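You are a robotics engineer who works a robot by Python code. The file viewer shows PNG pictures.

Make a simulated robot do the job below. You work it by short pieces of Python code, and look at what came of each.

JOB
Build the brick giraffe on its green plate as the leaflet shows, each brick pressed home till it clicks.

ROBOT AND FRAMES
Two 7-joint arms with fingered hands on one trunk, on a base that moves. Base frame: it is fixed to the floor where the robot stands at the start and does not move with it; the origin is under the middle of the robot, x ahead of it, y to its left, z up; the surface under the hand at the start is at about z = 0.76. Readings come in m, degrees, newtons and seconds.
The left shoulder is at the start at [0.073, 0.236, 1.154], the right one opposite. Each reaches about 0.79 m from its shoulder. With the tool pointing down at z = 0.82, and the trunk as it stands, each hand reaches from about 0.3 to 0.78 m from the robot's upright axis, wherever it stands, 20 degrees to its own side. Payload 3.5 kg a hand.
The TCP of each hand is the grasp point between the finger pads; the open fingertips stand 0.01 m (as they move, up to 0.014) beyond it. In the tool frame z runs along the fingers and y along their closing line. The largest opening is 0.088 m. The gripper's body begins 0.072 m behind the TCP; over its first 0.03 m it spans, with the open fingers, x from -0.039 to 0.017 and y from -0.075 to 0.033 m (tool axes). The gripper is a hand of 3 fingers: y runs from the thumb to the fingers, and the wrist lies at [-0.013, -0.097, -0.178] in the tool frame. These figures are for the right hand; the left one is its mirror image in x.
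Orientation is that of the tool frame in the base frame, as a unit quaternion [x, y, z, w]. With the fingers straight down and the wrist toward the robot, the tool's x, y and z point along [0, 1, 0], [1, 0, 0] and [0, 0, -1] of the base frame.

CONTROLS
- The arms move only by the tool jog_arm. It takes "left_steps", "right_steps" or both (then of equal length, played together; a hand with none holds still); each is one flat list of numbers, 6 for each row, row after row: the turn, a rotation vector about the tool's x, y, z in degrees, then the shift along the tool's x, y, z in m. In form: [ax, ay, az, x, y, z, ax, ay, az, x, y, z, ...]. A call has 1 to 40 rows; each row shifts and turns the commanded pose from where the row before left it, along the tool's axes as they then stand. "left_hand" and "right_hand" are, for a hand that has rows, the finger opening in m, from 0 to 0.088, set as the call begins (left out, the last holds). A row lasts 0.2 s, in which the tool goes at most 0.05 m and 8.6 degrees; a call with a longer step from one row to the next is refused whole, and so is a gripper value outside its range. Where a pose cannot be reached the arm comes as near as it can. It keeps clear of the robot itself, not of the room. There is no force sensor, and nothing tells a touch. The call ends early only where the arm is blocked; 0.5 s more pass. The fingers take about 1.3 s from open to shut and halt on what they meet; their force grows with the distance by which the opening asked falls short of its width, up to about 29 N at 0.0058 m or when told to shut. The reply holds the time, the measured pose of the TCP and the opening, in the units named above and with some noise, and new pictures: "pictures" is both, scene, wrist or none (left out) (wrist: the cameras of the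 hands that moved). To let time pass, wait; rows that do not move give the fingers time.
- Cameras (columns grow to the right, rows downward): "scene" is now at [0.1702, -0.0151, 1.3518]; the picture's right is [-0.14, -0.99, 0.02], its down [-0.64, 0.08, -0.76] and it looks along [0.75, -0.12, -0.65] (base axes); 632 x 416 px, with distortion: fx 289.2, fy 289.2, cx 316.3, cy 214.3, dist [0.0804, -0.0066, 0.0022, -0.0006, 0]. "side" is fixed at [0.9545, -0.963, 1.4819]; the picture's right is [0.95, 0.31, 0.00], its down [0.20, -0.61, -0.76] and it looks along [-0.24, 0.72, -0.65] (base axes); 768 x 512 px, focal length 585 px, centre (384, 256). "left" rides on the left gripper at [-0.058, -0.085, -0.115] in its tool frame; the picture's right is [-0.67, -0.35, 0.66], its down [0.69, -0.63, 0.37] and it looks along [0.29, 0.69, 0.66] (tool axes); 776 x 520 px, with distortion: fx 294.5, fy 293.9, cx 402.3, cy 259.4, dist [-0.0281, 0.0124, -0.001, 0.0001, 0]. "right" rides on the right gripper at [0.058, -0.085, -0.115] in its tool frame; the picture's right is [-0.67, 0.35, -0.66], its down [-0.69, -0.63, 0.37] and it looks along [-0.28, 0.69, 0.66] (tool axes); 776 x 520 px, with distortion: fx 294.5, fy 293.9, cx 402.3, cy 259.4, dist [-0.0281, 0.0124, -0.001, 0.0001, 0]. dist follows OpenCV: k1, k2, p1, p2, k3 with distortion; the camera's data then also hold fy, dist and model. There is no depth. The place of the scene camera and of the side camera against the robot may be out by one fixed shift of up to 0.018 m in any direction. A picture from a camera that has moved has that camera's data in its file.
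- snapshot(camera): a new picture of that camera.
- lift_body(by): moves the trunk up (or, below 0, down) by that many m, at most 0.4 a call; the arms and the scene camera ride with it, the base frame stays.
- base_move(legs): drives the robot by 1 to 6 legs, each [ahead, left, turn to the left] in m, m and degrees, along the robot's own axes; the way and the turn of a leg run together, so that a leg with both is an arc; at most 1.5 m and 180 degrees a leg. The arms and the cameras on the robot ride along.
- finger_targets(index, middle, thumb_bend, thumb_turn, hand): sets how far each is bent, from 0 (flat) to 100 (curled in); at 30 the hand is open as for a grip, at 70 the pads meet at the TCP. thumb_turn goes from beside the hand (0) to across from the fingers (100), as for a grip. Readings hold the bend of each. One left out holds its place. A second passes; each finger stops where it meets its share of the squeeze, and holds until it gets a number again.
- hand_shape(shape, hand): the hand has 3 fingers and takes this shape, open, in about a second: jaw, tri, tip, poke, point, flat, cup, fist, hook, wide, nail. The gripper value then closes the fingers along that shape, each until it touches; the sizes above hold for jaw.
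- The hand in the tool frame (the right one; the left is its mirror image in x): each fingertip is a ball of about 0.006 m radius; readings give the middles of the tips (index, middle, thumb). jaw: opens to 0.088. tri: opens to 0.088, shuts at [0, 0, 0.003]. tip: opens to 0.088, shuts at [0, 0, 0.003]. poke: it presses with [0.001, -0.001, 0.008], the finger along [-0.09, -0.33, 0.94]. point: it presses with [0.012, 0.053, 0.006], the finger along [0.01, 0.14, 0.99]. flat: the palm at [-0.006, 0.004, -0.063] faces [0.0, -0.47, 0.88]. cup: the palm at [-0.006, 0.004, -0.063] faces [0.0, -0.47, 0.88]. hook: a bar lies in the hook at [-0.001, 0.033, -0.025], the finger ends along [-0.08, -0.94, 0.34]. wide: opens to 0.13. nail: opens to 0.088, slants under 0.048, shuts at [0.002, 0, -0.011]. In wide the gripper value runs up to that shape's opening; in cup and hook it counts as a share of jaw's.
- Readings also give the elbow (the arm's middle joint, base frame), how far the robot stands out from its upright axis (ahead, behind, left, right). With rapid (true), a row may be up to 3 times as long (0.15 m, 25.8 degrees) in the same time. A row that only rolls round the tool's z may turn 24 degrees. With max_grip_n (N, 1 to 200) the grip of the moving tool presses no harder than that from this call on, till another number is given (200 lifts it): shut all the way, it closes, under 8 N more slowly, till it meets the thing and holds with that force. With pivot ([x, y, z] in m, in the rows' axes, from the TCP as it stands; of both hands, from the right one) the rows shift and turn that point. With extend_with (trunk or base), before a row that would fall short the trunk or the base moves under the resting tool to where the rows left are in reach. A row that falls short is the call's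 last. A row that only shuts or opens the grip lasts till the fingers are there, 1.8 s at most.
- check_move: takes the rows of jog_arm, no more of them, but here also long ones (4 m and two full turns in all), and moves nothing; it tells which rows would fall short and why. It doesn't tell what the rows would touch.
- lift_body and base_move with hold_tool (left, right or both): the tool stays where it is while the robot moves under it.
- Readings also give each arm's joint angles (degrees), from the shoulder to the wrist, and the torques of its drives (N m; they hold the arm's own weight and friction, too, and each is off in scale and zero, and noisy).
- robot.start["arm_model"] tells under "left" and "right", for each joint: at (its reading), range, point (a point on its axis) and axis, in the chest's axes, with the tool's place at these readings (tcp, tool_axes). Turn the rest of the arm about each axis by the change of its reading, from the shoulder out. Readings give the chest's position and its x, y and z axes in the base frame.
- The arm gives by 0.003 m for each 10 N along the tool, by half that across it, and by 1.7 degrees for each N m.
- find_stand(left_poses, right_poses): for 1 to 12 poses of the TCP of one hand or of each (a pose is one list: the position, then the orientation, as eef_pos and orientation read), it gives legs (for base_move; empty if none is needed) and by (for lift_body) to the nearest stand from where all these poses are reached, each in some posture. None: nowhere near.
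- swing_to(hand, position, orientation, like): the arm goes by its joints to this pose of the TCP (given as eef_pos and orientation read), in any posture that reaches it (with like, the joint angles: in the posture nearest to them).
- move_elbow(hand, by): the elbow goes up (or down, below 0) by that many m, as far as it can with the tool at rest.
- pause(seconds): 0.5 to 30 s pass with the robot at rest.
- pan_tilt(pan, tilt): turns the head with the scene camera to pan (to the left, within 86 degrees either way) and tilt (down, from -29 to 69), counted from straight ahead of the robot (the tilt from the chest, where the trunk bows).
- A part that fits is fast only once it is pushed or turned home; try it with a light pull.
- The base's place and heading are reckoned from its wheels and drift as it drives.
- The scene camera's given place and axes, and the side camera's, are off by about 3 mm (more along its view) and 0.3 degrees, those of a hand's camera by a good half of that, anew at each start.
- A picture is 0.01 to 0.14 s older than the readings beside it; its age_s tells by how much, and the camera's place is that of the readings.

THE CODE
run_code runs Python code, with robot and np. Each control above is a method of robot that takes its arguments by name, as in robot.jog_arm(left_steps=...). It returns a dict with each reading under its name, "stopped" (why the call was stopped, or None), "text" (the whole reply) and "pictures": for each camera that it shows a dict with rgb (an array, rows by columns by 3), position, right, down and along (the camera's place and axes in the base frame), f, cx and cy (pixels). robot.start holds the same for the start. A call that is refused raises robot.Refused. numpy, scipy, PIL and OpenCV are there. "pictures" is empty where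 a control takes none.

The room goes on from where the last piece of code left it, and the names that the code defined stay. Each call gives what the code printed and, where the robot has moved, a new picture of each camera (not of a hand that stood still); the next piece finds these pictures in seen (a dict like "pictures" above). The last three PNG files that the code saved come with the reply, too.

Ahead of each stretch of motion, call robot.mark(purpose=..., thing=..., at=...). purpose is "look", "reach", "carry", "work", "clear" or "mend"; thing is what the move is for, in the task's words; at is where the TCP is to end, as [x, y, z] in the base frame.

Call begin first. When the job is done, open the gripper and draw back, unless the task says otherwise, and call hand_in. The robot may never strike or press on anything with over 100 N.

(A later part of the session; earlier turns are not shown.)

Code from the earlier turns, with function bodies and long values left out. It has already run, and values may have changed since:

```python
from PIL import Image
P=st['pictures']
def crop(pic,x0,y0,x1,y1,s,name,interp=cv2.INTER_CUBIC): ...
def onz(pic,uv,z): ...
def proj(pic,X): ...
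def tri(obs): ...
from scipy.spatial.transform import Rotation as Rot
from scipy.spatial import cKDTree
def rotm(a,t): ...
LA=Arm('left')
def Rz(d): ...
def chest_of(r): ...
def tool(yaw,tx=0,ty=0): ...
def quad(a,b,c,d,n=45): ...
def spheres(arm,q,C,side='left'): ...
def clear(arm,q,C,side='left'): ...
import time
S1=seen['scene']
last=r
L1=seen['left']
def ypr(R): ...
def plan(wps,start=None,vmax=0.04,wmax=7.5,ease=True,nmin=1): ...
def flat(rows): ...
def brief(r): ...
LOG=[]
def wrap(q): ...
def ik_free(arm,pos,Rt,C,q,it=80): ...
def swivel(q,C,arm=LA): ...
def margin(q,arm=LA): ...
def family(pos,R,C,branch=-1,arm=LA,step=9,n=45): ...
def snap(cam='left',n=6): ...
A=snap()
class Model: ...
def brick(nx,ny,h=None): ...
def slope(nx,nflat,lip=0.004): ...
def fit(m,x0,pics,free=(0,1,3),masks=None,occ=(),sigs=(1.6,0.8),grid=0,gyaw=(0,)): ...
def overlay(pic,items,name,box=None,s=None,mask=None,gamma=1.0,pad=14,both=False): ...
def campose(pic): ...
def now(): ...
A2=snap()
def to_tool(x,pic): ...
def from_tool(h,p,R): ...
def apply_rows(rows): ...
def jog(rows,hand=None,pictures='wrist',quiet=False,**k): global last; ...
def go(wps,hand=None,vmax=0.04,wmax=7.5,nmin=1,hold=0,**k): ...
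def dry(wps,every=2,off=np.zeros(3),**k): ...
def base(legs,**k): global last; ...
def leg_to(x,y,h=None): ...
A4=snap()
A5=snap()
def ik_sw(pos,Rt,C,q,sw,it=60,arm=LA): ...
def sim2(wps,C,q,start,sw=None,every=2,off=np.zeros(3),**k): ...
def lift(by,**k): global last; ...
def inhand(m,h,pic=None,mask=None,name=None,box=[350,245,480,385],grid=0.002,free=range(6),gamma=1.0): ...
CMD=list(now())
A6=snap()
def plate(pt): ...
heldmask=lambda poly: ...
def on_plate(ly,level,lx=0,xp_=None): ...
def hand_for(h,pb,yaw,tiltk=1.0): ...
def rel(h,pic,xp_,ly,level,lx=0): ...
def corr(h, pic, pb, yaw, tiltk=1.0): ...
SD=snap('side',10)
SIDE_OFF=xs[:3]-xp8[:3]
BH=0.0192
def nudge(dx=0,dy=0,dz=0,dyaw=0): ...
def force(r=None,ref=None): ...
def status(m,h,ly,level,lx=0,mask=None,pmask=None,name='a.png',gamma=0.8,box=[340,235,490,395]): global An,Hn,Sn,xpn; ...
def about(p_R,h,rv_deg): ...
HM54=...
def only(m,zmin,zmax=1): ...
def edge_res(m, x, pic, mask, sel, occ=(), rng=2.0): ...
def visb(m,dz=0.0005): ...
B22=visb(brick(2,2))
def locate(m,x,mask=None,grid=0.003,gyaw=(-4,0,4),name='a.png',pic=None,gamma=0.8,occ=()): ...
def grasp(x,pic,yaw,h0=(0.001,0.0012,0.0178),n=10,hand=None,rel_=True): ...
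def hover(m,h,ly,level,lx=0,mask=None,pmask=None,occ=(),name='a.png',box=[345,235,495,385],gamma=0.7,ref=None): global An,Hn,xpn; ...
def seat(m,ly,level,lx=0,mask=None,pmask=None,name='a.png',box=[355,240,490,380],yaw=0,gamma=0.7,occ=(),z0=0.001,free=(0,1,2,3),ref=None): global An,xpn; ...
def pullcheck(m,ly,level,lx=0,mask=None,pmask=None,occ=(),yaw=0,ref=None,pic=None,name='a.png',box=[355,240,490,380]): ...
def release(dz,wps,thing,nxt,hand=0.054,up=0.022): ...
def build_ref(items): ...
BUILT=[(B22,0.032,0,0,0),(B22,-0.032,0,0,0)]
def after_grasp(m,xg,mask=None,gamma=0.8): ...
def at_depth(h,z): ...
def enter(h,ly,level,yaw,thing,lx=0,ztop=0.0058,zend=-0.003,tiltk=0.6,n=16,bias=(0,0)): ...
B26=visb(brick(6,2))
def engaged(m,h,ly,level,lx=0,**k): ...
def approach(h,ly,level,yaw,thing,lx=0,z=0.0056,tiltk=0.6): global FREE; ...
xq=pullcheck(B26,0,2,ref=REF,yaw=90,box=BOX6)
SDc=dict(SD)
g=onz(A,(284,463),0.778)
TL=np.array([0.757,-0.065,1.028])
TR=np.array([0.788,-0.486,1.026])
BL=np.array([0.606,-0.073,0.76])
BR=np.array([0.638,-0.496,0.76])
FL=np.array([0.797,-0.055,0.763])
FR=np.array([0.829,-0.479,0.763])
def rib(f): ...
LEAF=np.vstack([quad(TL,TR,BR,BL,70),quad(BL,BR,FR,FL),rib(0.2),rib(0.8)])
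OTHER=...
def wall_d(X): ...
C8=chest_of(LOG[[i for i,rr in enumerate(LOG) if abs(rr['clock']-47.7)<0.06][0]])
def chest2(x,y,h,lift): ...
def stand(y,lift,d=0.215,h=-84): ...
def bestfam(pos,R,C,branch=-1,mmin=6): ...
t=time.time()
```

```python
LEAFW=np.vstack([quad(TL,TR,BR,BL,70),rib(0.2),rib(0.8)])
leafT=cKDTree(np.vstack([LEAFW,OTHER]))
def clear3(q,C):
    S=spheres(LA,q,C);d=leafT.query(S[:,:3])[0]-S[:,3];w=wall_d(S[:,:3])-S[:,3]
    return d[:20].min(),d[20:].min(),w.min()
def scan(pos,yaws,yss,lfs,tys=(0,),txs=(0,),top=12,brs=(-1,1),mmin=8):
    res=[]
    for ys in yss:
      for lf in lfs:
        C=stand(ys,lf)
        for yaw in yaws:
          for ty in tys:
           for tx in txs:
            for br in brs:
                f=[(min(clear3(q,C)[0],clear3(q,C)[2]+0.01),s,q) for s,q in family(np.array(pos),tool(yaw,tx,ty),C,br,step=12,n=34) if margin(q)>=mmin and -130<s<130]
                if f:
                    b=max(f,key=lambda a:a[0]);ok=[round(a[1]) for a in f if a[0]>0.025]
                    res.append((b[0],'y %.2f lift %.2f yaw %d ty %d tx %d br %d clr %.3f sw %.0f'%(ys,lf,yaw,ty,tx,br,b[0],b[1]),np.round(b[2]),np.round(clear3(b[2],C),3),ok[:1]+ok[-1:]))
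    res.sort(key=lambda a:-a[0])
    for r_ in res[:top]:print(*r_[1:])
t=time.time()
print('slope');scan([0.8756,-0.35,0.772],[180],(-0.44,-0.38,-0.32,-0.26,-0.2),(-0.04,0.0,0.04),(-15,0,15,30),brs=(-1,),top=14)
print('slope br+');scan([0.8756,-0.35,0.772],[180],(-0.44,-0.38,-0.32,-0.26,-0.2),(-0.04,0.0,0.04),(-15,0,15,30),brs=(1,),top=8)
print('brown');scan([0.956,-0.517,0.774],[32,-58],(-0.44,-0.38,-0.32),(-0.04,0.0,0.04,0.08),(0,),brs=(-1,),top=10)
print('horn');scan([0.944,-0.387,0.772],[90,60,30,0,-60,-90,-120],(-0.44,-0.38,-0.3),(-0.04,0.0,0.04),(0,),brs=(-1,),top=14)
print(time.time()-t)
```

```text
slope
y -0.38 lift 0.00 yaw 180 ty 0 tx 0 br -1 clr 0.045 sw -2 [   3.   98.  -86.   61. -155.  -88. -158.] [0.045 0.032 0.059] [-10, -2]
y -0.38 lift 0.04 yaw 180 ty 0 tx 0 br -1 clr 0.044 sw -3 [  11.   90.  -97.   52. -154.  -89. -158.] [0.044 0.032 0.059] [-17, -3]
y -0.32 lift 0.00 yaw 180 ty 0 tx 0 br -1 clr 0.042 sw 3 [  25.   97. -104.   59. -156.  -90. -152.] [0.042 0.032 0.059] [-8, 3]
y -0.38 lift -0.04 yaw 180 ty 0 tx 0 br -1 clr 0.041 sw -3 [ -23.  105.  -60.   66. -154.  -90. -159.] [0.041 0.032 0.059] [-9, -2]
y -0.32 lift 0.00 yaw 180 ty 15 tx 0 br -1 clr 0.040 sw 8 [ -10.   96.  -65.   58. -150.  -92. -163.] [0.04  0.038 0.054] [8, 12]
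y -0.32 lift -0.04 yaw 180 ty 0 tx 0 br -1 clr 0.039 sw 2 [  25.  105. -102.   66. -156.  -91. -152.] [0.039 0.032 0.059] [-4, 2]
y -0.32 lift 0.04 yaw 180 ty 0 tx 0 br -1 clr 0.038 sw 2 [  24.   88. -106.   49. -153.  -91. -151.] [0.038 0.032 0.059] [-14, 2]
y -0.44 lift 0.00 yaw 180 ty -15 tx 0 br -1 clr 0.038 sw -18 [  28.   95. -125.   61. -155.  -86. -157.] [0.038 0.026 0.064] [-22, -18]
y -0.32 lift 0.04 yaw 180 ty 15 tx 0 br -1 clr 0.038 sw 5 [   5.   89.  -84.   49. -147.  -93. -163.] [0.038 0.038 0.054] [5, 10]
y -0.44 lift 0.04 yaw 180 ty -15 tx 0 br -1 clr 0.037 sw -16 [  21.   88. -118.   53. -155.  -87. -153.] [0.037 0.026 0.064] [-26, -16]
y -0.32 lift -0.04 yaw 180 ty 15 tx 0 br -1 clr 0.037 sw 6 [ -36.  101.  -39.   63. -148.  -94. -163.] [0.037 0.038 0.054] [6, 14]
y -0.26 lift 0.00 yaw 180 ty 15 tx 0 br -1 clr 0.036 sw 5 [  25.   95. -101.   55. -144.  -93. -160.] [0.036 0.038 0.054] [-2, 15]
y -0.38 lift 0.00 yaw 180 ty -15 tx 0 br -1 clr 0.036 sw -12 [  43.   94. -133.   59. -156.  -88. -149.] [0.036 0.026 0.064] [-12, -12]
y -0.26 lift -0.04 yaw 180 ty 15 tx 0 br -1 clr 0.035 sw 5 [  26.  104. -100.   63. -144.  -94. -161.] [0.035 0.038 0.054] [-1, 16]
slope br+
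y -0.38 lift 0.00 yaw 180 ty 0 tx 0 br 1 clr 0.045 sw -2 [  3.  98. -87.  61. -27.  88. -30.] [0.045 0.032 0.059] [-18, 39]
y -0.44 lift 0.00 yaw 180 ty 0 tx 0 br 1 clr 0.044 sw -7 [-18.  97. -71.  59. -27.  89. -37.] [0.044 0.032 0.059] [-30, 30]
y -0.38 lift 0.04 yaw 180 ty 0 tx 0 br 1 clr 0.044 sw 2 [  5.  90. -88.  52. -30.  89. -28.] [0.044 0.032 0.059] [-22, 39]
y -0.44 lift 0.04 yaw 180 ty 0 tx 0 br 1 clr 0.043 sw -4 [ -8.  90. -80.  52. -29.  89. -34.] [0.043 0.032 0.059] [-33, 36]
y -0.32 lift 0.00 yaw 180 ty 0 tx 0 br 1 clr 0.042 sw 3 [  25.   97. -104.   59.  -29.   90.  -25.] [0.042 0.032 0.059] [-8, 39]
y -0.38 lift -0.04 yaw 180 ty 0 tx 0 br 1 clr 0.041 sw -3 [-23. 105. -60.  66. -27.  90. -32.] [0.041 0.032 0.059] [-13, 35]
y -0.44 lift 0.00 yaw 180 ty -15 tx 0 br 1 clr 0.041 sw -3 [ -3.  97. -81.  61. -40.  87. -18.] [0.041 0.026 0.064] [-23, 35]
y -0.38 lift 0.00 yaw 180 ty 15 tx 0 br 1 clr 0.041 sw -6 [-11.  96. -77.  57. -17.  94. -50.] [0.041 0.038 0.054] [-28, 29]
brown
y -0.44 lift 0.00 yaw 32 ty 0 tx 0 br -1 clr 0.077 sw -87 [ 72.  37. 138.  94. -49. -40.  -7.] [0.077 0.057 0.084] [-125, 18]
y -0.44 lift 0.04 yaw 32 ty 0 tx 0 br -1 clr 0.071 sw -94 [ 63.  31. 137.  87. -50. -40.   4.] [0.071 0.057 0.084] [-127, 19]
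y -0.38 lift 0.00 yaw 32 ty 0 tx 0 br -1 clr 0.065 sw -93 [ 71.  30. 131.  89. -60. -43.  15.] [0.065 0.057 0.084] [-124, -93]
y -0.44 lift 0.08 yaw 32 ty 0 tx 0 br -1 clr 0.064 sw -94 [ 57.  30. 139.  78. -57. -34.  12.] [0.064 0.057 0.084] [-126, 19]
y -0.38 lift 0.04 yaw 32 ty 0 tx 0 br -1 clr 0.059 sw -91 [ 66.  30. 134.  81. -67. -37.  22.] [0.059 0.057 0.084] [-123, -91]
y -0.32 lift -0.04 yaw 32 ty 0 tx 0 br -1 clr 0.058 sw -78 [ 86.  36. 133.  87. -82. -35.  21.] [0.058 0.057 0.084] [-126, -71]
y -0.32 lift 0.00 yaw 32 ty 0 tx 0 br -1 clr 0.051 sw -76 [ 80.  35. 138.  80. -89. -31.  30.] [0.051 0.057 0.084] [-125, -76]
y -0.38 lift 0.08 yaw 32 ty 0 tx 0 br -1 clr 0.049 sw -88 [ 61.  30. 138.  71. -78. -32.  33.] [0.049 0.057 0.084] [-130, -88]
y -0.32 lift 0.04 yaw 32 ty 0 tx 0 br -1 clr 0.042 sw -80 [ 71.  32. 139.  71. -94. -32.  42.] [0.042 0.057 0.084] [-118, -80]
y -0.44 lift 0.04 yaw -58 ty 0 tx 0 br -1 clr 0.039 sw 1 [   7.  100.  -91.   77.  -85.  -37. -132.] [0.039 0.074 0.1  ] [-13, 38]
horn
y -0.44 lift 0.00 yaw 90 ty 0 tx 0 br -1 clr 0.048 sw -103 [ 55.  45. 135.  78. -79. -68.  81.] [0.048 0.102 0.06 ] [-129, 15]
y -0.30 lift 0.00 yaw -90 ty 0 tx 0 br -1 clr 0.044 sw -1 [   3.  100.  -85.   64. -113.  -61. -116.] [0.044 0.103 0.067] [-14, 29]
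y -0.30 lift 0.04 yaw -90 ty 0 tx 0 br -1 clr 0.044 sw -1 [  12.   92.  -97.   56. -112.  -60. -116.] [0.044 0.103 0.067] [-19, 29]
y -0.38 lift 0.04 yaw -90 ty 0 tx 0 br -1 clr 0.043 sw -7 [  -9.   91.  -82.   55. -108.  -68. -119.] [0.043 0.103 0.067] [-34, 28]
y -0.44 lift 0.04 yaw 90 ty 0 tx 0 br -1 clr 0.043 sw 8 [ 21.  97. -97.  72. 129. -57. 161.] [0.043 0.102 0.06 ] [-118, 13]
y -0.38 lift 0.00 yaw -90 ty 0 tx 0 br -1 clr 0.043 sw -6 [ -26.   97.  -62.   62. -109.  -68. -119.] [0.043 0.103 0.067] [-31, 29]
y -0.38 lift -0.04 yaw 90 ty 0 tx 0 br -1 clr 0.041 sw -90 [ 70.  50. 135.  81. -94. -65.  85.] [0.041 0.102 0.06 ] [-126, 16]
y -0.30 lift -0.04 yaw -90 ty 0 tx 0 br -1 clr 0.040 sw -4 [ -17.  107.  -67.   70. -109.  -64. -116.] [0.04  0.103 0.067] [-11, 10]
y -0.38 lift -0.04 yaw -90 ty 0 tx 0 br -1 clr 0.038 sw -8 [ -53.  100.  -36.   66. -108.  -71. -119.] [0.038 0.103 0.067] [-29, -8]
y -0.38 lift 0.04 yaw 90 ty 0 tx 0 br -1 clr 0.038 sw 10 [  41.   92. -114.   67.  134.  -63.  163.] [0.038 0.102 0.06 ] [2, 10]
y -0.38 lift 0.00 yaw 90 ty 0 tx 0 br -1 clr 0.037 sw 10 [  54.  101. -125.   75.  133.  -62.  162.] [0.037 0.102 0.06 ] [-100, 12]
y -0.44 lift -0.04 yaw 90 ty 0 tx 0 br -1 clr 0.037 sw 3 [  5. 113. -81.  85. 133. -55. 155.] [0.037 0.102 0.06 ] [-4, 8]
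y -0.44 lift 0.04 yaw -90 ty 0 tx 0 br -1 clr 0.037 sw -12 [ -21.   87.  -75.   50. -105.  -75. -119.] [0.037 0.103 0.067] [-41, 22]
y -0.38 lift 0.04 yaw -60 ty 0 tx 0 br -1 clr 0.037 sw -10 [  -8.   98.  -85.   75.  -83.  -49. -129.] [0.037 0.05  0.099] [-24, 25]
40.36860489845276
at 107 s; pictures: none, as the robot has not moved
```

```python
def sol(pos,R,C,sw,br,seeds=6):
    rs=np.random.RandomState(0)
    for k in range(seeds*3):
        qi=np.array([rs.uniform(-40,40),rs.uniform(70,110),rs.uniform(-90,-20),80,rs.uniform(-180,180),br*60,rs.uniform(-180,180)])
        q,e=ik_free(LA,np.array(pos),R,C,qi,40)
        if e>1e-3 or q[3]<0: continue
        q,e=ik_sw(np.array(pos),R,C,q,sw);q=wrap(q)
        if e<1e-3 and np.sign(q[5])==br and -23<q[1]<147 and q[3]>0 and abs(wrap(swivel(q,C)-sw))<2: return q
def table(pos,C,sw,yaws):
    print(pos,'sw',sw)
    for y in yaws:
        a=sol(pos,tool(y),C,sw,-1);b=sol(pos,tool(y),C,sw,1)
        print('  yaw',y,'-',None if a is None else np.round(a),'+',None if b is None else np.round(b[4:]),None if a is None else np.round(clear3(a,C),3))
CPn=chest_of(last)
table([0.76,0.14,0.79],CPn,35,range(60,-211,-30))
table([0.88,0.0,1.08],CPn,50,range(0,-211,-30))
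CR=stand(-0.39,0.08,0.21)
table([0.8756,-0.35,1.08],CR,30,(-120,-150,-180))
for z in (1.0,0.9,0.772): table([0.8756,-0.35,z],CR,10,(-180,))
```

```text
[0.76, 0.14, 0.79] sw 35
  yaw 60 - [  19.   94.  -79.  102.   88.  -75. -165.] + [-135.   75.  -27.] [0.086 0.1   0.221]
  yaw 30 - [  -2.   94.  -59.  110.   60.  -75. -175.] + [-161.   75.  -37.] [0.131 0.092 0.208]
  yaw 0 - [-32.  90. -32. 113.  32. -66. 166.] + [175.  66. -50.] [0.182 0.125 0.203]
  yaw -30 - [-50.  84. -15. 109.   2. -45. 143.] + [159.  45. -60.] [0.224 0.177 0.21 ]
  yaw -60 - [-56.  80.  -9. 101. -43. -17. 144.] + [128.  17. -45.] [0.252 0.191 0.225]
  yaw -90 - [ -52.   81.  -10.   90. -154.  -21. -127.] + [16. 21. 42.] [0.261 0.18  0.193]
  yaw -120 - [ -41.   84.  -20.   78. -173.  -46. -117.] + [-17.  46.  39.] [0.25  0.177 0.149]
  yaw -150 - [ -23.   86.  -35.   69.  180.  -67. -122.] + [-37.  67.  21.] [0.222 0.183 0.122]
  yaw -180 - [  -5.   87.  -52.   66.  171.  -80. -132.] + [-54.  80.   3.] [0.18  0.185 0.121]
  yaw -210 - [   9.   88.  -66.   69.  157.  -83. -143.] + [-71.  83. -11.] [0.131 0.146 0.132]
[0.88, 0.0, 1.08] sw 50
  yaw 0 - [ 40. 126. -68. 102.  94. -65. 110.] + [-121.   65. -105.] [0.199 0.12  0.099]
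  yaw -30 - [ 52. 130. -83. 102.  95. -39.  66.] + [-105.   39. -134.] [0.221 0.134 0.106]
  yaw -60 - [ 58. 130. -92.  93. 140. -31.  -8.] + [-56.  31. 156.] [0.246 0.149 0.121]
  yaw -90 - [ 63. 124. -97.  78. 176. -55. -54.] + [-33.  55.  97.] [0.267 0.131 0.089]
  yaw -120 - [  75.  113. -109.   57. -169.  -88.  -71.] + [-40.  88.  57.] [0.282 0.115 0.044]
  yaw -150 - [  59.   98.  -92.   31. -154. -128.  -76.] + [-66. 128.  12.] [0.256 0.108 0.018]
  yaw -180 - None + None None
  yaw -210 - None + None None
[0.8756, -0.35, 1.08] sw 30
  yaw -120 - [  54.  144. -119.   83. -155.  -90. -101.] + [-28.  90.  26.] [0.238 0.092 0.086]
  yaw -150 - [  54.  137. -115.   76. -158. -108. -111.] + [-47. 108.  -0.] [0.25  0.082 0.06 ]
  yaw -180 - [  48.  133. -106.   77. -166. -117. -126.] + [-65. 117. -25.] [0.252 0.079 0.059]
[0.8756, -0.35, 1.0] sw 10
  yaw -180 - [  25.  122. -102.   76. -161.  -99. -146.] + [-42.  99. -27.] [0.198 0.039 0.059]
[0.8756, -0.35, 0.9] sw 10
  yaw -180 - [ -42.  104.  -35.   67. -164.  -90. -148.] + [-37.  90. -22.] [0.133 0.044 0.059]
[0.8756, -0.35, 0.772] sw 10
  yaw -180 - [  -0.   82.  -77.   43. -165.  -91. -151.] + [-39.  91. -25.] [0.041 0.032 0.059]
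at 107 s; pictures: none, as the robot has not moved
```

```python
BUILT.append((B26,0,2,90,0));REF=build_ref(BUILT)
xpn=np.r_[xq[:2],0.758,xq[3],0,0]
bR=np.array([0.405+0.107*0.39-0.212,-0.39]);bP=np.array(last['robot x, y, heading'][:2]);print(bR,bR-bP)
dB=np.r_[bR-bP,0]
CR=chest2(bR[0],bR[1],-84,0.08)
for z in (0.772,0.81,0.86):
    for sw in (-20,-10,0,10,20,30,40):
        q=sol([0.8756,-0.35,z],tool(180),CR,sw,1);print(z,sw,np.round(q),np.round(clear3(q,CR),3),np.round(LA.fk(q,CR)[2][3],3))
T1=np.array([0.8756,-0.35,1.085])-dB;print(T1)
for mid in ([0.88,0.08,0.92],[0.86,0.12,0.88],[0.85,0.15,0.95]):
    w=[(CMD[0]+[0,0,0.025],CMD[1]),(mid,tool(-70)),(T1,tool(-179.7))]
    rows,pp,RR=plan(w,start=tuple(CMD));print(mid,len(rows),robot.check_move(left_steps=flat(rows))['text'].split('\n')[0])
```

```text
[ 0.2347 -0.39  ] [ 0.0686 -0.5915]
0.772 -20 [  20.   79. -124.   42.  -10.   92.  -37.] [0.035 0.032 0.059] [ 0.769 -0.403  1.148]
0.772 -10 [  14.   81. -109.   42.  -19.   91.  -33.] [0.038 0.032 0.059] [ 0.77  -0.389  1.152]
0.772 0 [  7.  81. -93.  42. -29.  91. -29.] [0.039 0.032 0.059] [ 0.77  -0.374  1.153]
0.772 10 [ -0.  81. -78.  42. -39.  92. -25.] [0.038 0.032 0.059] [ 0.768 -0.36   1.152]
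0.772 20 [ -7.  80. -62.  42. -50.  93. -22.] [0.036 0.032 0.059] [ 0.766 -0.346  1.148]
0.772 30 [-12.  78. -48.  42. -61.  95. -20.] [0.032 0.032 0.059] [ 0.762 -0.333  1.143]
0.772 40 [-16.  75. -35.  41. -72.  98. -18.] [0.027 0.032 0.059] [ 0.758 -0.323  1.136]
0.81 -20 [  30.   86. -133.   52.   -9.   90.  -38.] [0.069 0.035 0.059] [ 0.777 -0.413  1.192]
0.81 -10 [  21.   89. -115.   53.  -18.   88.  -33.] [0.071 0.035 0.059] [ 0.778 -0.394  1.197]
0.81 0 [  9.  90. -95.  53. -28.  88. -28.] [0.072 0.035 0.059] [ 0.777 -0.374  1.198]
0.81 10 [ -4.  90. -74.  53. -38.  89. -23.] [0.072 0.035 0.059] [ 0.776 -0.354  1.197]
0.81 20 [-15.  88. -55.  53. -49.  91. -19.] [0.069 0.035 0.059] [ 0.772 -0.336  1.192]
0.81 30 [-22.  85. -39.  52. -59.  93. -16.] [0.065 0.035 0.059] [ 0.768 -0.319  1.185]
0.81 40 [-27.  81. -25.  52. -70.  97. -14.] [0.06  0.035 0.059] [ 0.763 -0.304  1.175]
0.86 -20 [  48.   93. -151.   61.  -10.   90.  -40.] [0.104 0.04  0.059] [ 0.778 -0.422  1.241]
0.86 -10 [  37.   97. -131.   62.  -19.   88.  -34.] [0.106 0.04  0.059] [ 0.779 -0.4    1.247]
0.86 0 [  14.  100. -100.   63.  -28.   88.  -28.] [0.107 0.04  0.059] [ 0.778 -0.375  1.249]
0.86 10 [-14.  99. -63.  62. -38.  89. -22.] [0.107 0.04  0.059] [ 0.776 -0.349  1.247]
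0.86 20 [-31.  95. -38.  62. -48.  91. -18.] [0.104 0.04  0.059] [ 0.772 -0.326  1.241]
0.86 30 [-39.  91. -22.  61. -59.  94. -14.] [0.1   0.04  0.059] [ 0.768 -0.307  1.232]
0.86 40 [-43.  86. -10.  61. -70.  98. -11.] [0.095 0.04  0.059] [ 0.763 -0.289  1.22 ]
[0.807  0.2415 1.085 ]
[0.88, 0.08, 0.92] 27 left hand would fall short: row 27 (row 27: joint 1, 6 at its end (1 is at the shoulder); short by 0.005 m and 2.0 degrees; another posture of the arm reaches the last pose; with extend_with the robot looks for a place from which the rows are in reach)
[0.86, 0.12, 0.88] 27 left hand would fall short: row 27 (row 27: joint 1, 6 at its end (1 is at the shoulder); short by 0.005 m and 2.0 degrees; another posture of the arm reaches the last pose; with extend_with the robot looks for a place from which the rows are in reach)
[0.85, 0.15, 0.95] 27 every row is in reach
at 107 s; pictures: scene, side
```

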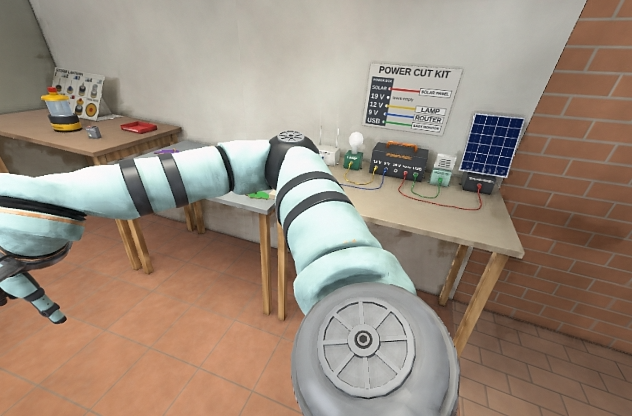

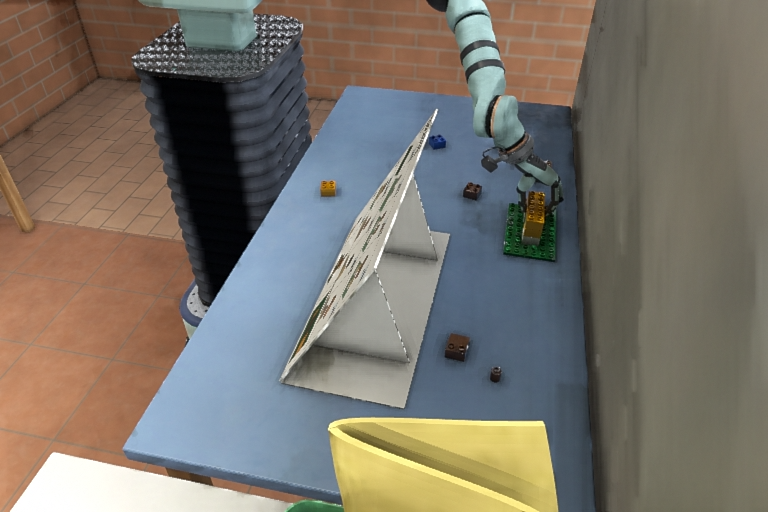

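```python
def ik_q1(pos,Rt,C,q,q1,it=80):
    q=np.array(q,float);q[0]=q1
    for k in range(it):
        p,R,pts,J=LA.jac(q,C);e=np.r_[pos-p,0.2*Rot.from_matrix(Rt@R.T).as_rotvec()]
        if np.linalg.norm(e)<3e-5:break
        J=J[:,1:].copy();J[3:]*=0.2
        dq=np.degrees(J.T@np.linalg.solve(J@J.T+(1e-6+0.02*e@e)*np.eye(6),e));m=np.abs(dq).max()
        q[1:]+=dq*min(1,15/m)
    return q,np.linalg.norm(e)
q=np.array([7,81,-93,42,-29,91,-29.])
for z in (0.772,0.82,0.87,0.92,0.97,1.02,1.06,1.085):
    q,e=ik_q1(np.array([0.8756,-0.35,z]),tool(180.3),CR,q,5);print(z,np.round(q),round(e,4),'sw %.0f'%swivel(q,CR),np.round(clear3(q,CR),3))
qT=q.copy()
def jline(qa,qb,C,n=11):
    pa=LA.fk(qa,C)[0];pb=LA.fk(qb,C)[0]
    for t in np.linspace(0,1,n):
        q=qa+(qb-qa)*t;p,R,pts,_=LA.fk(q,C)
        print('%.1f'%t,np.round(p,3),np.round(ypr(R)),'dev %.3f'%np.linalg.norm(p-(pa+(pb-pa)*t)),np.round(clear3(q,C),3))
w=[(CMD[0]+[0,0,0.025],CMD[1]),([0.86,0.08,0.90],tool(-20))]
qs=dry(w,off=np.zeros(3));jline(qs[-1],qT,chest_of(last))
```

```text
0.772 [  5.  81. -89.  42. -32.  91. -28.] 0.0 sw 3 [0.039 0.032 0.059]
0.82 [  5.  92. -89.  55. -31.  88. -26.] 0.0 sw 3 [0.08  0.036 0.059]
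0.87 [  5. 101. -89.  64. -31.  88. -26.] 0.0 sw 3 [0.114 0.041 0.059]
0.92 [  5. 110. -88.  70. -32.  91. -27.] 0.0 sw 3 [0.145 0.046 0.059]
0.97 [  5. 117. -88.  74. -33.  96. -29.] 0.0 sw 3 [0.178 0.045 0.059]
1.02 [  5. 124. -88.  76. -36. 102. -32.] 0.0 sw 3 [0.212 0.042 0.059]
1.06 [  5. 128. -88.  77. -39. 108. -35.] 0.0 sw 3 [0.241 0.064 0.059]
1.085 [  5. 131. -88.  76. -41. 112. -37.] 0.0 sw 3 [0.26  0.083 0.059]
[ 0.947 -0.003  0.819] [  5.  77. -32.  61.  62. -58. 109.] e0.0000 elb [0.7  0.2  1.15] clr [0.072 0.033]
[0.942 0.003 0.865] [ -3.  87. -29.  72.  66. -54. 107.] e0.0000 elb [0.71 0.22 1.2 ] clr [0.076 0.038]
[0.896 0.046 0.895] [-31. 108. -25.  93.  51. -32. 125.] e0.0000 elb [0.7  0.22 1.3 ] clr [0.062 0.08 ]
[0.86 0.08 0.9 ] [-30. 119. -41. 104.  14. -27. 164.] e0.0000 elb [0.69 0.19 1.34] clr [0.094 0.114]
6 ['every row is in reach', 'left fingertips at the last pose, as now bent (base frame): [[0.874, 0.069, 0.897], [0.88, 0.081, 0.896], [0.84, 0.086, 0.897]]']
0.0 [0.86 0.08 0.9 ] [-20.   0.   0.] dev 0.000 [0.153 0.094 0.114]
0.1 [0.854 0.095 0.9  ] [-37.   8.   7.] dev 0.018 [0.163 0.118 0.124]
0.2 [0.85  0.113 0.907] [-54.  17.  11.] dev 0.031 [0.176 0.148 0.136]
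0.3 [0.848 0.134 0.919] [-72.  25.  10.] dev 0.038 [0.192 0.166 0.146]
0.4 [0.847 0.155 0.935] [-92.  30.   6.] dev 0.042 [0.211 0.174 0.134]
0.5 [0.845 0.177 0.955] [-113.   32.   -1.] dev 0.043 [0.232 0.185 0.119]
0.6 [0.842 0.196 0.978] [-133.   29.   -8.] dev 0.042 [0.256 0.202 0.104]
0.7 [0.837 0.213 1.003] [-149.   23.  -12.] dev 0.037 [0.28  0.225 0.091]
0.8 [0.829 0.227 1.03 ] [-162.   15.  -11.] dev 0.029 [0.306 0.251 0.08 ]
0.9 [0.819 0.236 1.058] [-172.    7.   -7.] dev 0.017 [0.333 0.277 0.07 ]
1.0 [0.808 0.241 1.088] [-180.   -0.    0.] dev 0.000 [0.361 0.298 0.062]
at 107 s; pictures: scene, side
```

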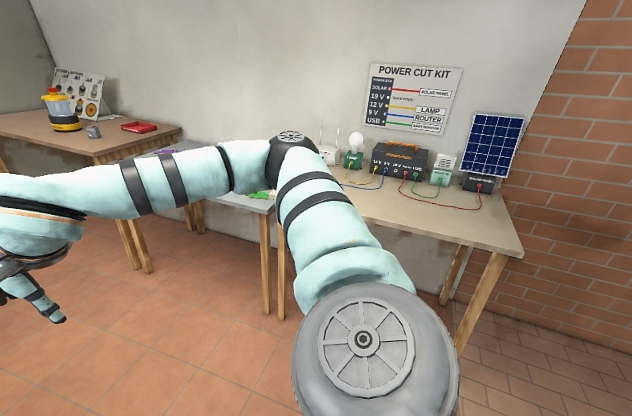

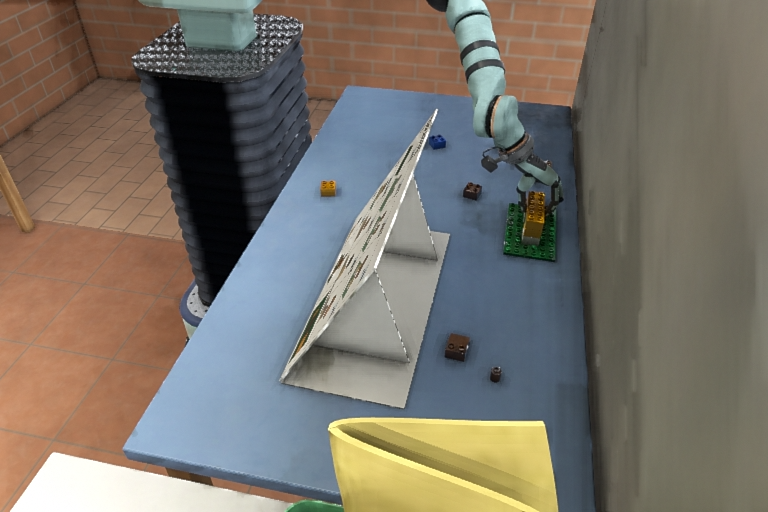

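```python
r=release(1.0,[([0.86,0.08,0.90],tool(-20))],"yellow 2x6 brick","brown slope brick",up=0.026)
def swing(p,R,like):
    global last
    r=robot.swing_to(hand='left',position=[float(v) for v in p],orientation=[float(v) for v in Rot.from_matrix(R).as_quat()],like=[float(v) for v in like])
    last=r;LOG.append(r);CMD[0]=np.array(p,float);CMD[1]=R.copy();brief(r);pn,Rn=now()
    print(' err mm',np.round((pn-CMD[0])*1e3,1),'sw %.0f'%swivel(np.array(r['left_joint angles']),chest_of(r)));return r
Aw=snap();xq,sc=fit(REF,xpn,Aw,masks=HM54,free=(0,1,2,3),sigs=(1.8,1,0.7));print(xq,sc)
jline(np.array(last['left_joint angles']),qT,chest_of(last),6)
robot.mark(purpose="reach",thing="brown slope brick",at=list(T1))
r=swing(T1,tool(180.3),qT)
```

```text
cam-pose [ 0.9474 -0.0038  0.8187] [ 4.86 -0.97 -0.36] | err mm [-0.  -1.2  0.4] deg [-0.15 -0.1   0.06] sw 69
t 111.3 stop None p [0.8607 0.0792 0.8997] ypr [-20.2    0.2   -0.28] w 0.0537 
 q [-29.3, 119.1, -41.5, 103.9, 11.8, -25.8, 165.5] elb [0.685, 0.1906, 1.3432] 
 tq [3.38, 9.32, 0.49, -2.79, 0.08, -0.12, 0.11] tips [[-0.0055, 0.0318, 0.0027], [0.0089, 0.0334, 0.0033], [0.0001, -0.034, 0.0026]] 
 base [0.1661, 0.2016, -84.0] chest [0.1658, 0.2137, 1.2314]
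 cam-pose [0.8613 0.0801 0.8992] [-20.14   0.02  -0.19] | err mm [ 1.3  0.1 -0.8] deg [-0.18  0.08 -0.14] sw 13
[ 0.9498 -0.004   0.7577  5.8432  0.      0.    ] 0.8172461559691752
0.0 [0.861 0.081 0.901] [-20.   0.  -0.] dev 0.000 [0.155 0.096 0.113]
0.2 [0.851 0.117 0.908] [-54.  17.  11.] dev 0.031 [0.179 0.151 0.135]
0.4 [0.847 0.16  0.937] [-92.  31.   6.] dev 0.042 [0.214 0.177 0.133]
0.6 [0.842 0.2   0.979] [-133.   30.   -9.] dev 0.043 [0.257 0.205 0.104]
0.8 [0.829 0.229 1.031] [-162.   15.  -12.] dev 0.030 [0.308 0.253 0.08 ]
1.0 [0.808 0.242 1.088] [-180.   -0.    0.] dev 0.000 [0.361 0.298 0.063]
t 115.1 stop None p [0.8073 0.2419 1.0847] ypr [-179.68    0.08   -0.24] w 0.0538 
 q [3.4, 131.3, -87.8, 76.5, -39.6, 111.9, -38.1] elb [0.6503, 0.2186, 1.407] 
 tq [1.52, 13.57, -0.94, -4.06, 0.02, 0.17, 0.22] tips [[-0.0055, 0.0318, 0.0027], [0.0089, 0.0334, 0.0033], [0.0001, -0.034, 0.0026]] 
 base [0.1661, 0.2016, -84.0] chest [0.1647, 0.2123, 1.2299]
 err mm [-0.3  0.2  0.8] sw 2
at 115 s; pictures: scene, left, side
```

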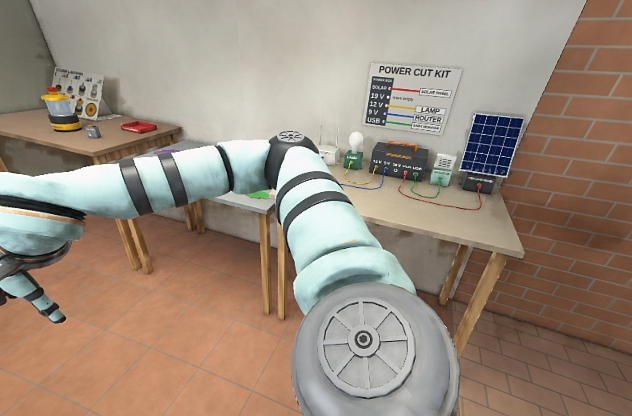

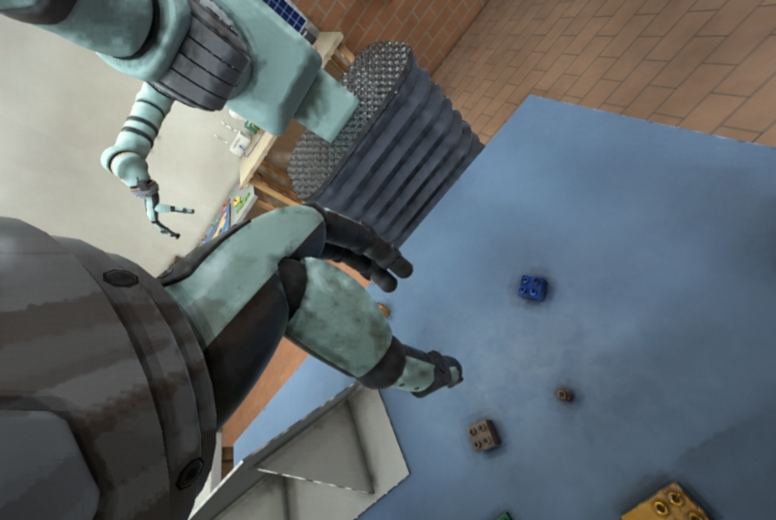

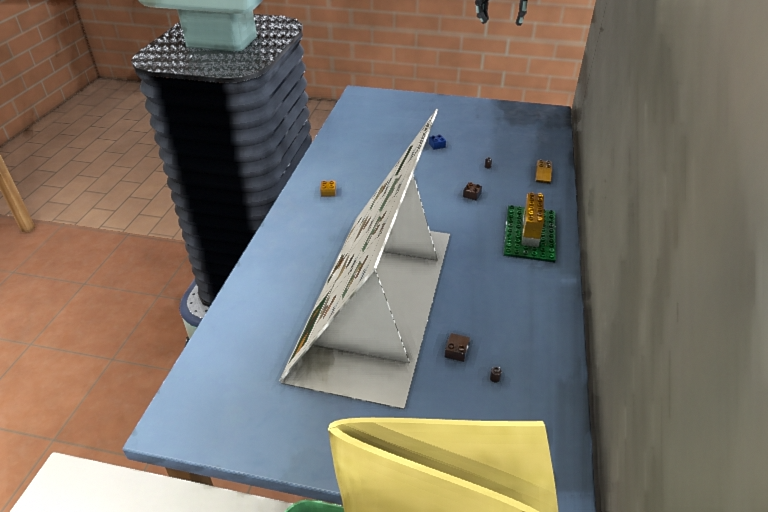

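```python
robot.mark(purpose="reach",thing="brown slope brick",at=[0.8756,-0.35,1.085])
r=base([leg_to(bR[0],bR[1],-84.0)])
Ar=snap();print(campose(Ar)[0],CMD[0])
SL=visb(slope(3,1,0.006))
overlay(Ar,[(SL,[0.8756,-0.3439,0.758,90.3])],'a.png',pad=60)
print(proj(Ar,[TL,TR,FL,FR]))
```

```text
t 118.6 stop None p [ 0.8713 -0.3425  1.085 ] ypr [-179.51    0.08    0.08] w 0.0538 
 q [3.4, 131.3, -87.9, 76.5, -39.6, 111.9, -38.2] elb [0.7152, -0.3675, 1.4039] 
 tq [0.98, 12.68, -0.6, -4.09, -0.05, 0.25, 0.18] tips [[-0.0055, 0.0318, 0.0027], [0.0089, 0.0334, 0.0033], [0.0001, -0.034, 0.0026]] 
 base [0.2314, -0.382, -83.9] chest [0.2298, -0.37, 1.2304]
[ 0.8711 -0.3437  1.0851] [ 0.8722 -0.341   1.085 ]
[[703.4701 -76.5833]
 [321.2107 354.2738]
 [737.7919 173.583 ]
 [476.9208 401.2048]]
at 119 s; pictures: scene, right, left, side, a.png
```

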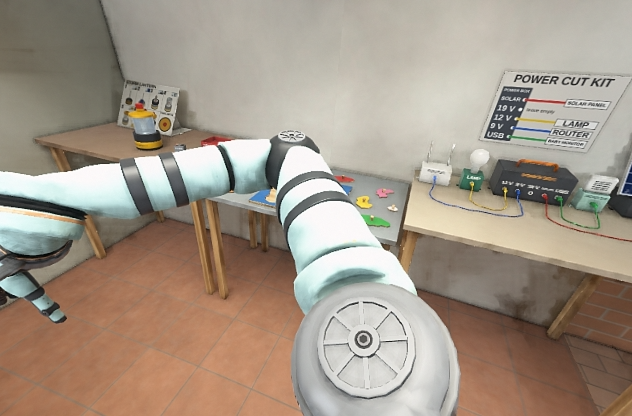

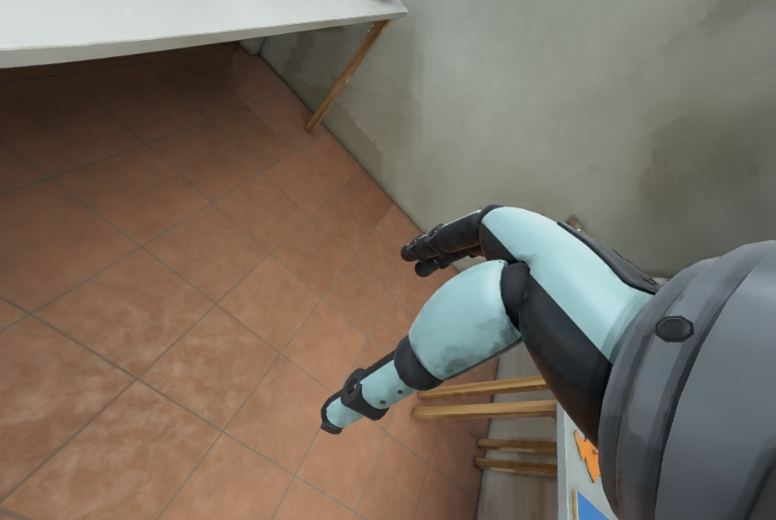

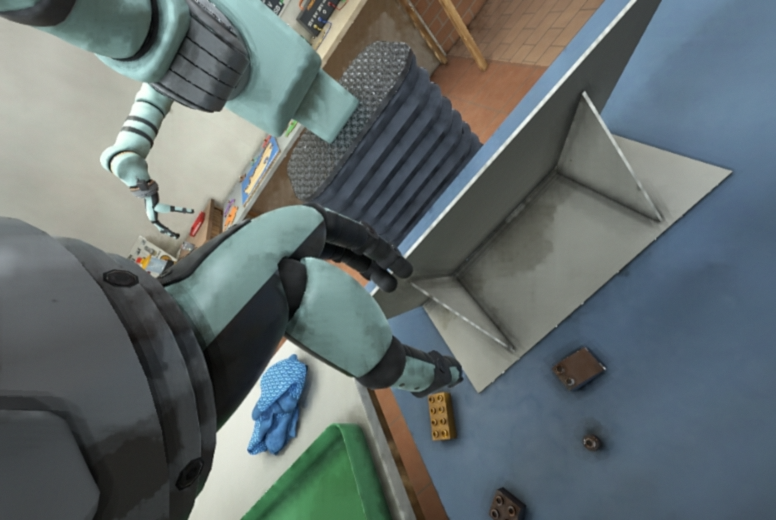

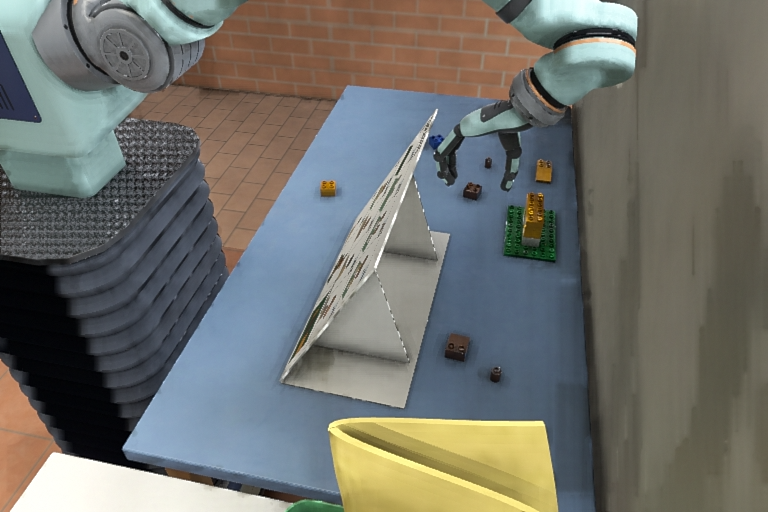

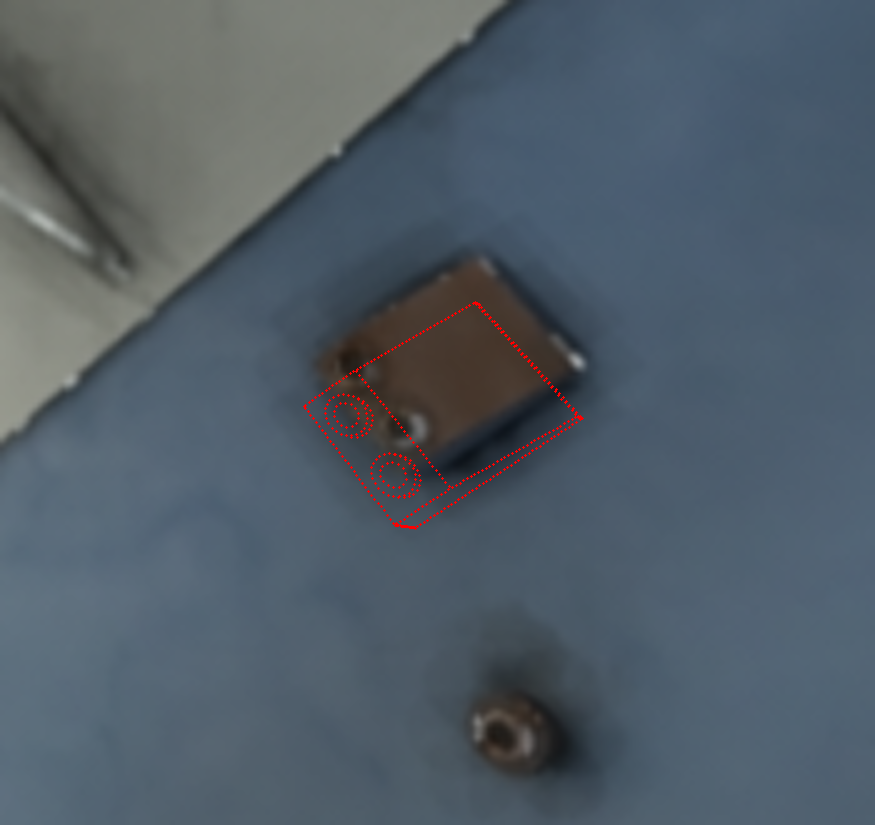

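```python
def horn(r=0.0072):
    m=Model();m.cyl.append((0,0,0,BH,r));m.ring([0,0,BH],r,1,n=40);m.ring([0,0,0.0005],r,1,n=40);m.stud(0,0,BH);return m
HN=horn()
xsl,sc=fit(SL,[0.868,-0.335,0.758,90.3],Ar,grid=0.004,gyaw=(-3,0,3),sigs=(1.2,0.7));print('slope',xsl,sc)
g=onz(Ar,(590,441),0.781);xh2,sc=fit(HN,[g[0],g[1],0.758,0],Ar,free=(0,1),sigs=(1.0,0.7));print('horn',xh2,sc)
g=onz(Ar,(504,508),0.777);xb2,sc=fit(B22,[g[0],g[1],0.758,32],Ar,grid=0.004,gyaw=(-6,0,6),sigs=(1.2,0.7));print('brown',xb2,sc)
print('foot',onz(Ar,[(732,171),(478,392)],0.761),FL,FR)
print('top edge',onz(Ar,[(632,2),(420,243)],1.027))
OFF=np.r_[np.array([0.8756,-0.3439])-xsl[:2],0];print(OFF)
CMD=list(now())
w=[([xsl[0],xsl[1]-0.003,0.86],tool(xsl[3]+90))]
rows,pp,RR=plan(w,start=tuple(CMD));Cn=chest_of(last);q=np.array(last['left_joint angles'])
for z in (1.04,1.0,0.95,0.9,0.86,0.81,0.772):
    q,e=LA.ik(np.array([xsl[0],xsl[1]-0.003,z]),tool(xsl[3]+90),Cn,q);print(z,np.round(q),'sw %.0f'%swivel(q,Cn),np.round(clear3(q,(Cn[0],Cn[1]+OFF)),3))
print(robot.check_move(left_steps=flat(plan([([xsl[0],xsl[1]-0.003,0.772],tool(xsl[3]+90))],start=tuple(CMD))[0]))['text'])
```

```text
slope [ 0.8666 -0.3361  0.758  86.556   0.      0.    ] 0.5669970884130529
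horn [ 0.9358 -0.3757  0.758   0.      0.      0.    ] 0.6414527928621538
brown [ 0.9508 -0.5111  0.758  32.6957  0.      0.    ] 0.7791670497428984
foot [[ 0.79   -0.0535  0.761 ]
 [ 0.8189 -0.4711  0.761 ]] [ 0.797 -0.055  0.763] [ 0.829 -0.479  0.763]
top edge [[ 0.7584 -0.1141  1.027 ]
 [ 0.7773 -0.3379  1.027 ]]
[ 0.009  -0.0078  0.    ]
1.04 [  4. 127. -87.  79. -38. 103. -35.] sw 3 [0.226 0.051 0.06 ]
1.0 [  4. 122. -87.  78. -36.  97. -32.] sw 3 [0.199 0.04  0.06 ]
0.95 [  4. 115. -87.  75. -34.  92. -29.] sw 3 [0.166 0.049 0.06 ]
0.9 [  4. 107. -87.  70. -33.  88. -27.] sw 3 [0.135 0.048 0.06 ]
0.86 [  4. 100. -87.  65. -33.  86. -27.] sw 4 [0.11  0.044 0.06 ]
0.81 [  4.  91. -87.  56. -33.  86. -27.] sw 4 [0.077 0.04  0.06 ]
0.772 [  5.  82. -88.  45. -34.  88. -28.] sw 4 [0.045 0.037 0.06 ]
every row is in reach
left fingertips at the last pose, as now bent (base frame): [[0.835, -0.334, 0.769], [0.834, -0.348, 0.769], [0.901, -0.343, 0.769]]
at 119 s; pictures: scene, side
```

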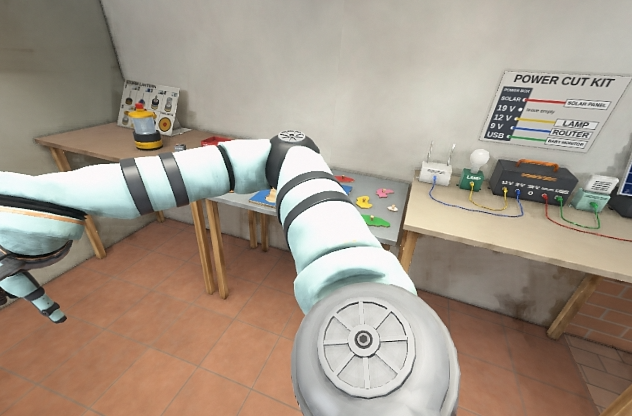

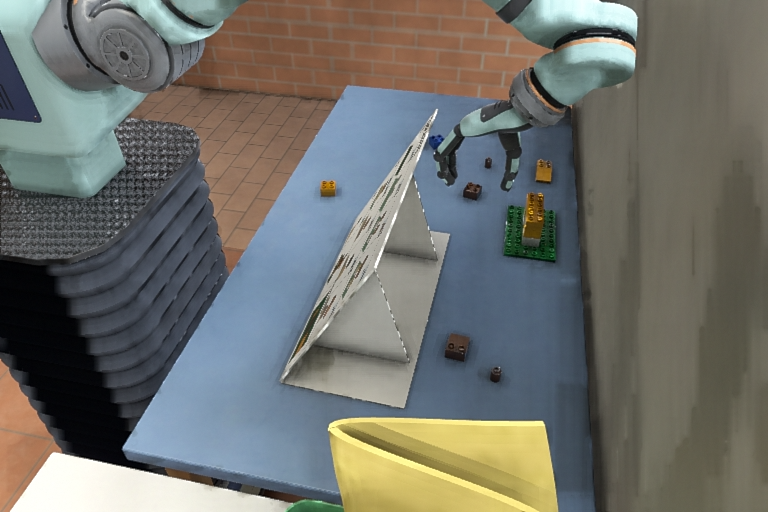

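```python
robot.mark(purpose="reach",thing="brown slope brick",at=[0.868,-0.339,0.806])
r=go([([0.872,-0.341,0.98],tool(179)),([0.868,-0.339,0.806],tool(177.5))],vmax=0.035)
print(np.round(clear3(np.array(r['left_joint angles']),(chest_of(r)[0],chest_of(r)[1]+OFF)),3))
xa,xb_,Ap=locate(SL,xsl,grid=0.003,gyaw=(-3,0,3,6),gamma=0.6)
for lip in (0.004,0.005,0.006,0.007,0.008): print(lip,fit(visb(slope(3,1,lip)),xa,Ap,masks=HM54,free=(0,1,2,3),sigs=(1,0.7)))
```

```text
t 121.6 stop None p [ 0.8677 -0.3403  0.805 ] ypr [177.57  -0.09  -0.24] w 0.0538 
 q [3.2, 90.0, -86.6, 54.2, -32.5, 86.7, -27.3] elb [0.7733, -0.3616, 1.1997] 
 tq [1.05, 13.95, -0.81, -3.51, 0.01, 0.27, 0.14] tips [[-0.0055, 0.0318, 0.0027], [0.0089, 0.0334, 0.0033], [0.0001, -0.034, 0.0026]] 
 base [0.2314, -0.3818, -83.9] chest [0.231, -0.3726, 1.2314]
 cam-pose [ 0.8673 -0.3404  0.8068] [177.6   -0.22  -0.19] | err mm [-0.7 -1.4  0.8] deg [0.2  0.21 0.1 ] sw 3
[0.075 0.04  0.058]
z fixed [ 0.8671 -0.3362  0.758  91.623 ] 0.735
z free  [ 0.8672 -0.3361  0.7581 91.5977] 0.750
0.004 (array([ 0.867 , -0.3361,  0.7581, 92.0571,  0.    ,  0.    ]), np.float64(0.7223615597851208))
0.005 (array([ 0.8671, -0.3361,  0.7581, 91.7542,  0.    ,  0.    ]), np.float64(0.7391410910782685))
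0.006 (array([ 0.8672, -0.3361,  0.7581, 91.5977,  0.    ,  0.    ]), np.float64(0.7495952459065711))
0.007 (array([ 0.8671, -0.3362,  0.7577, 91.3332,  0.    ,  0.    ]), np.float64(0.7516613138785557))
0.008 (array([ 0.8672, -0.3363,  0.7577, 90.6745,  0.    ,  0.    ]), np.float64(0.7424899857177334))
at 122 s; pictures: scene, left, side, a.png
```

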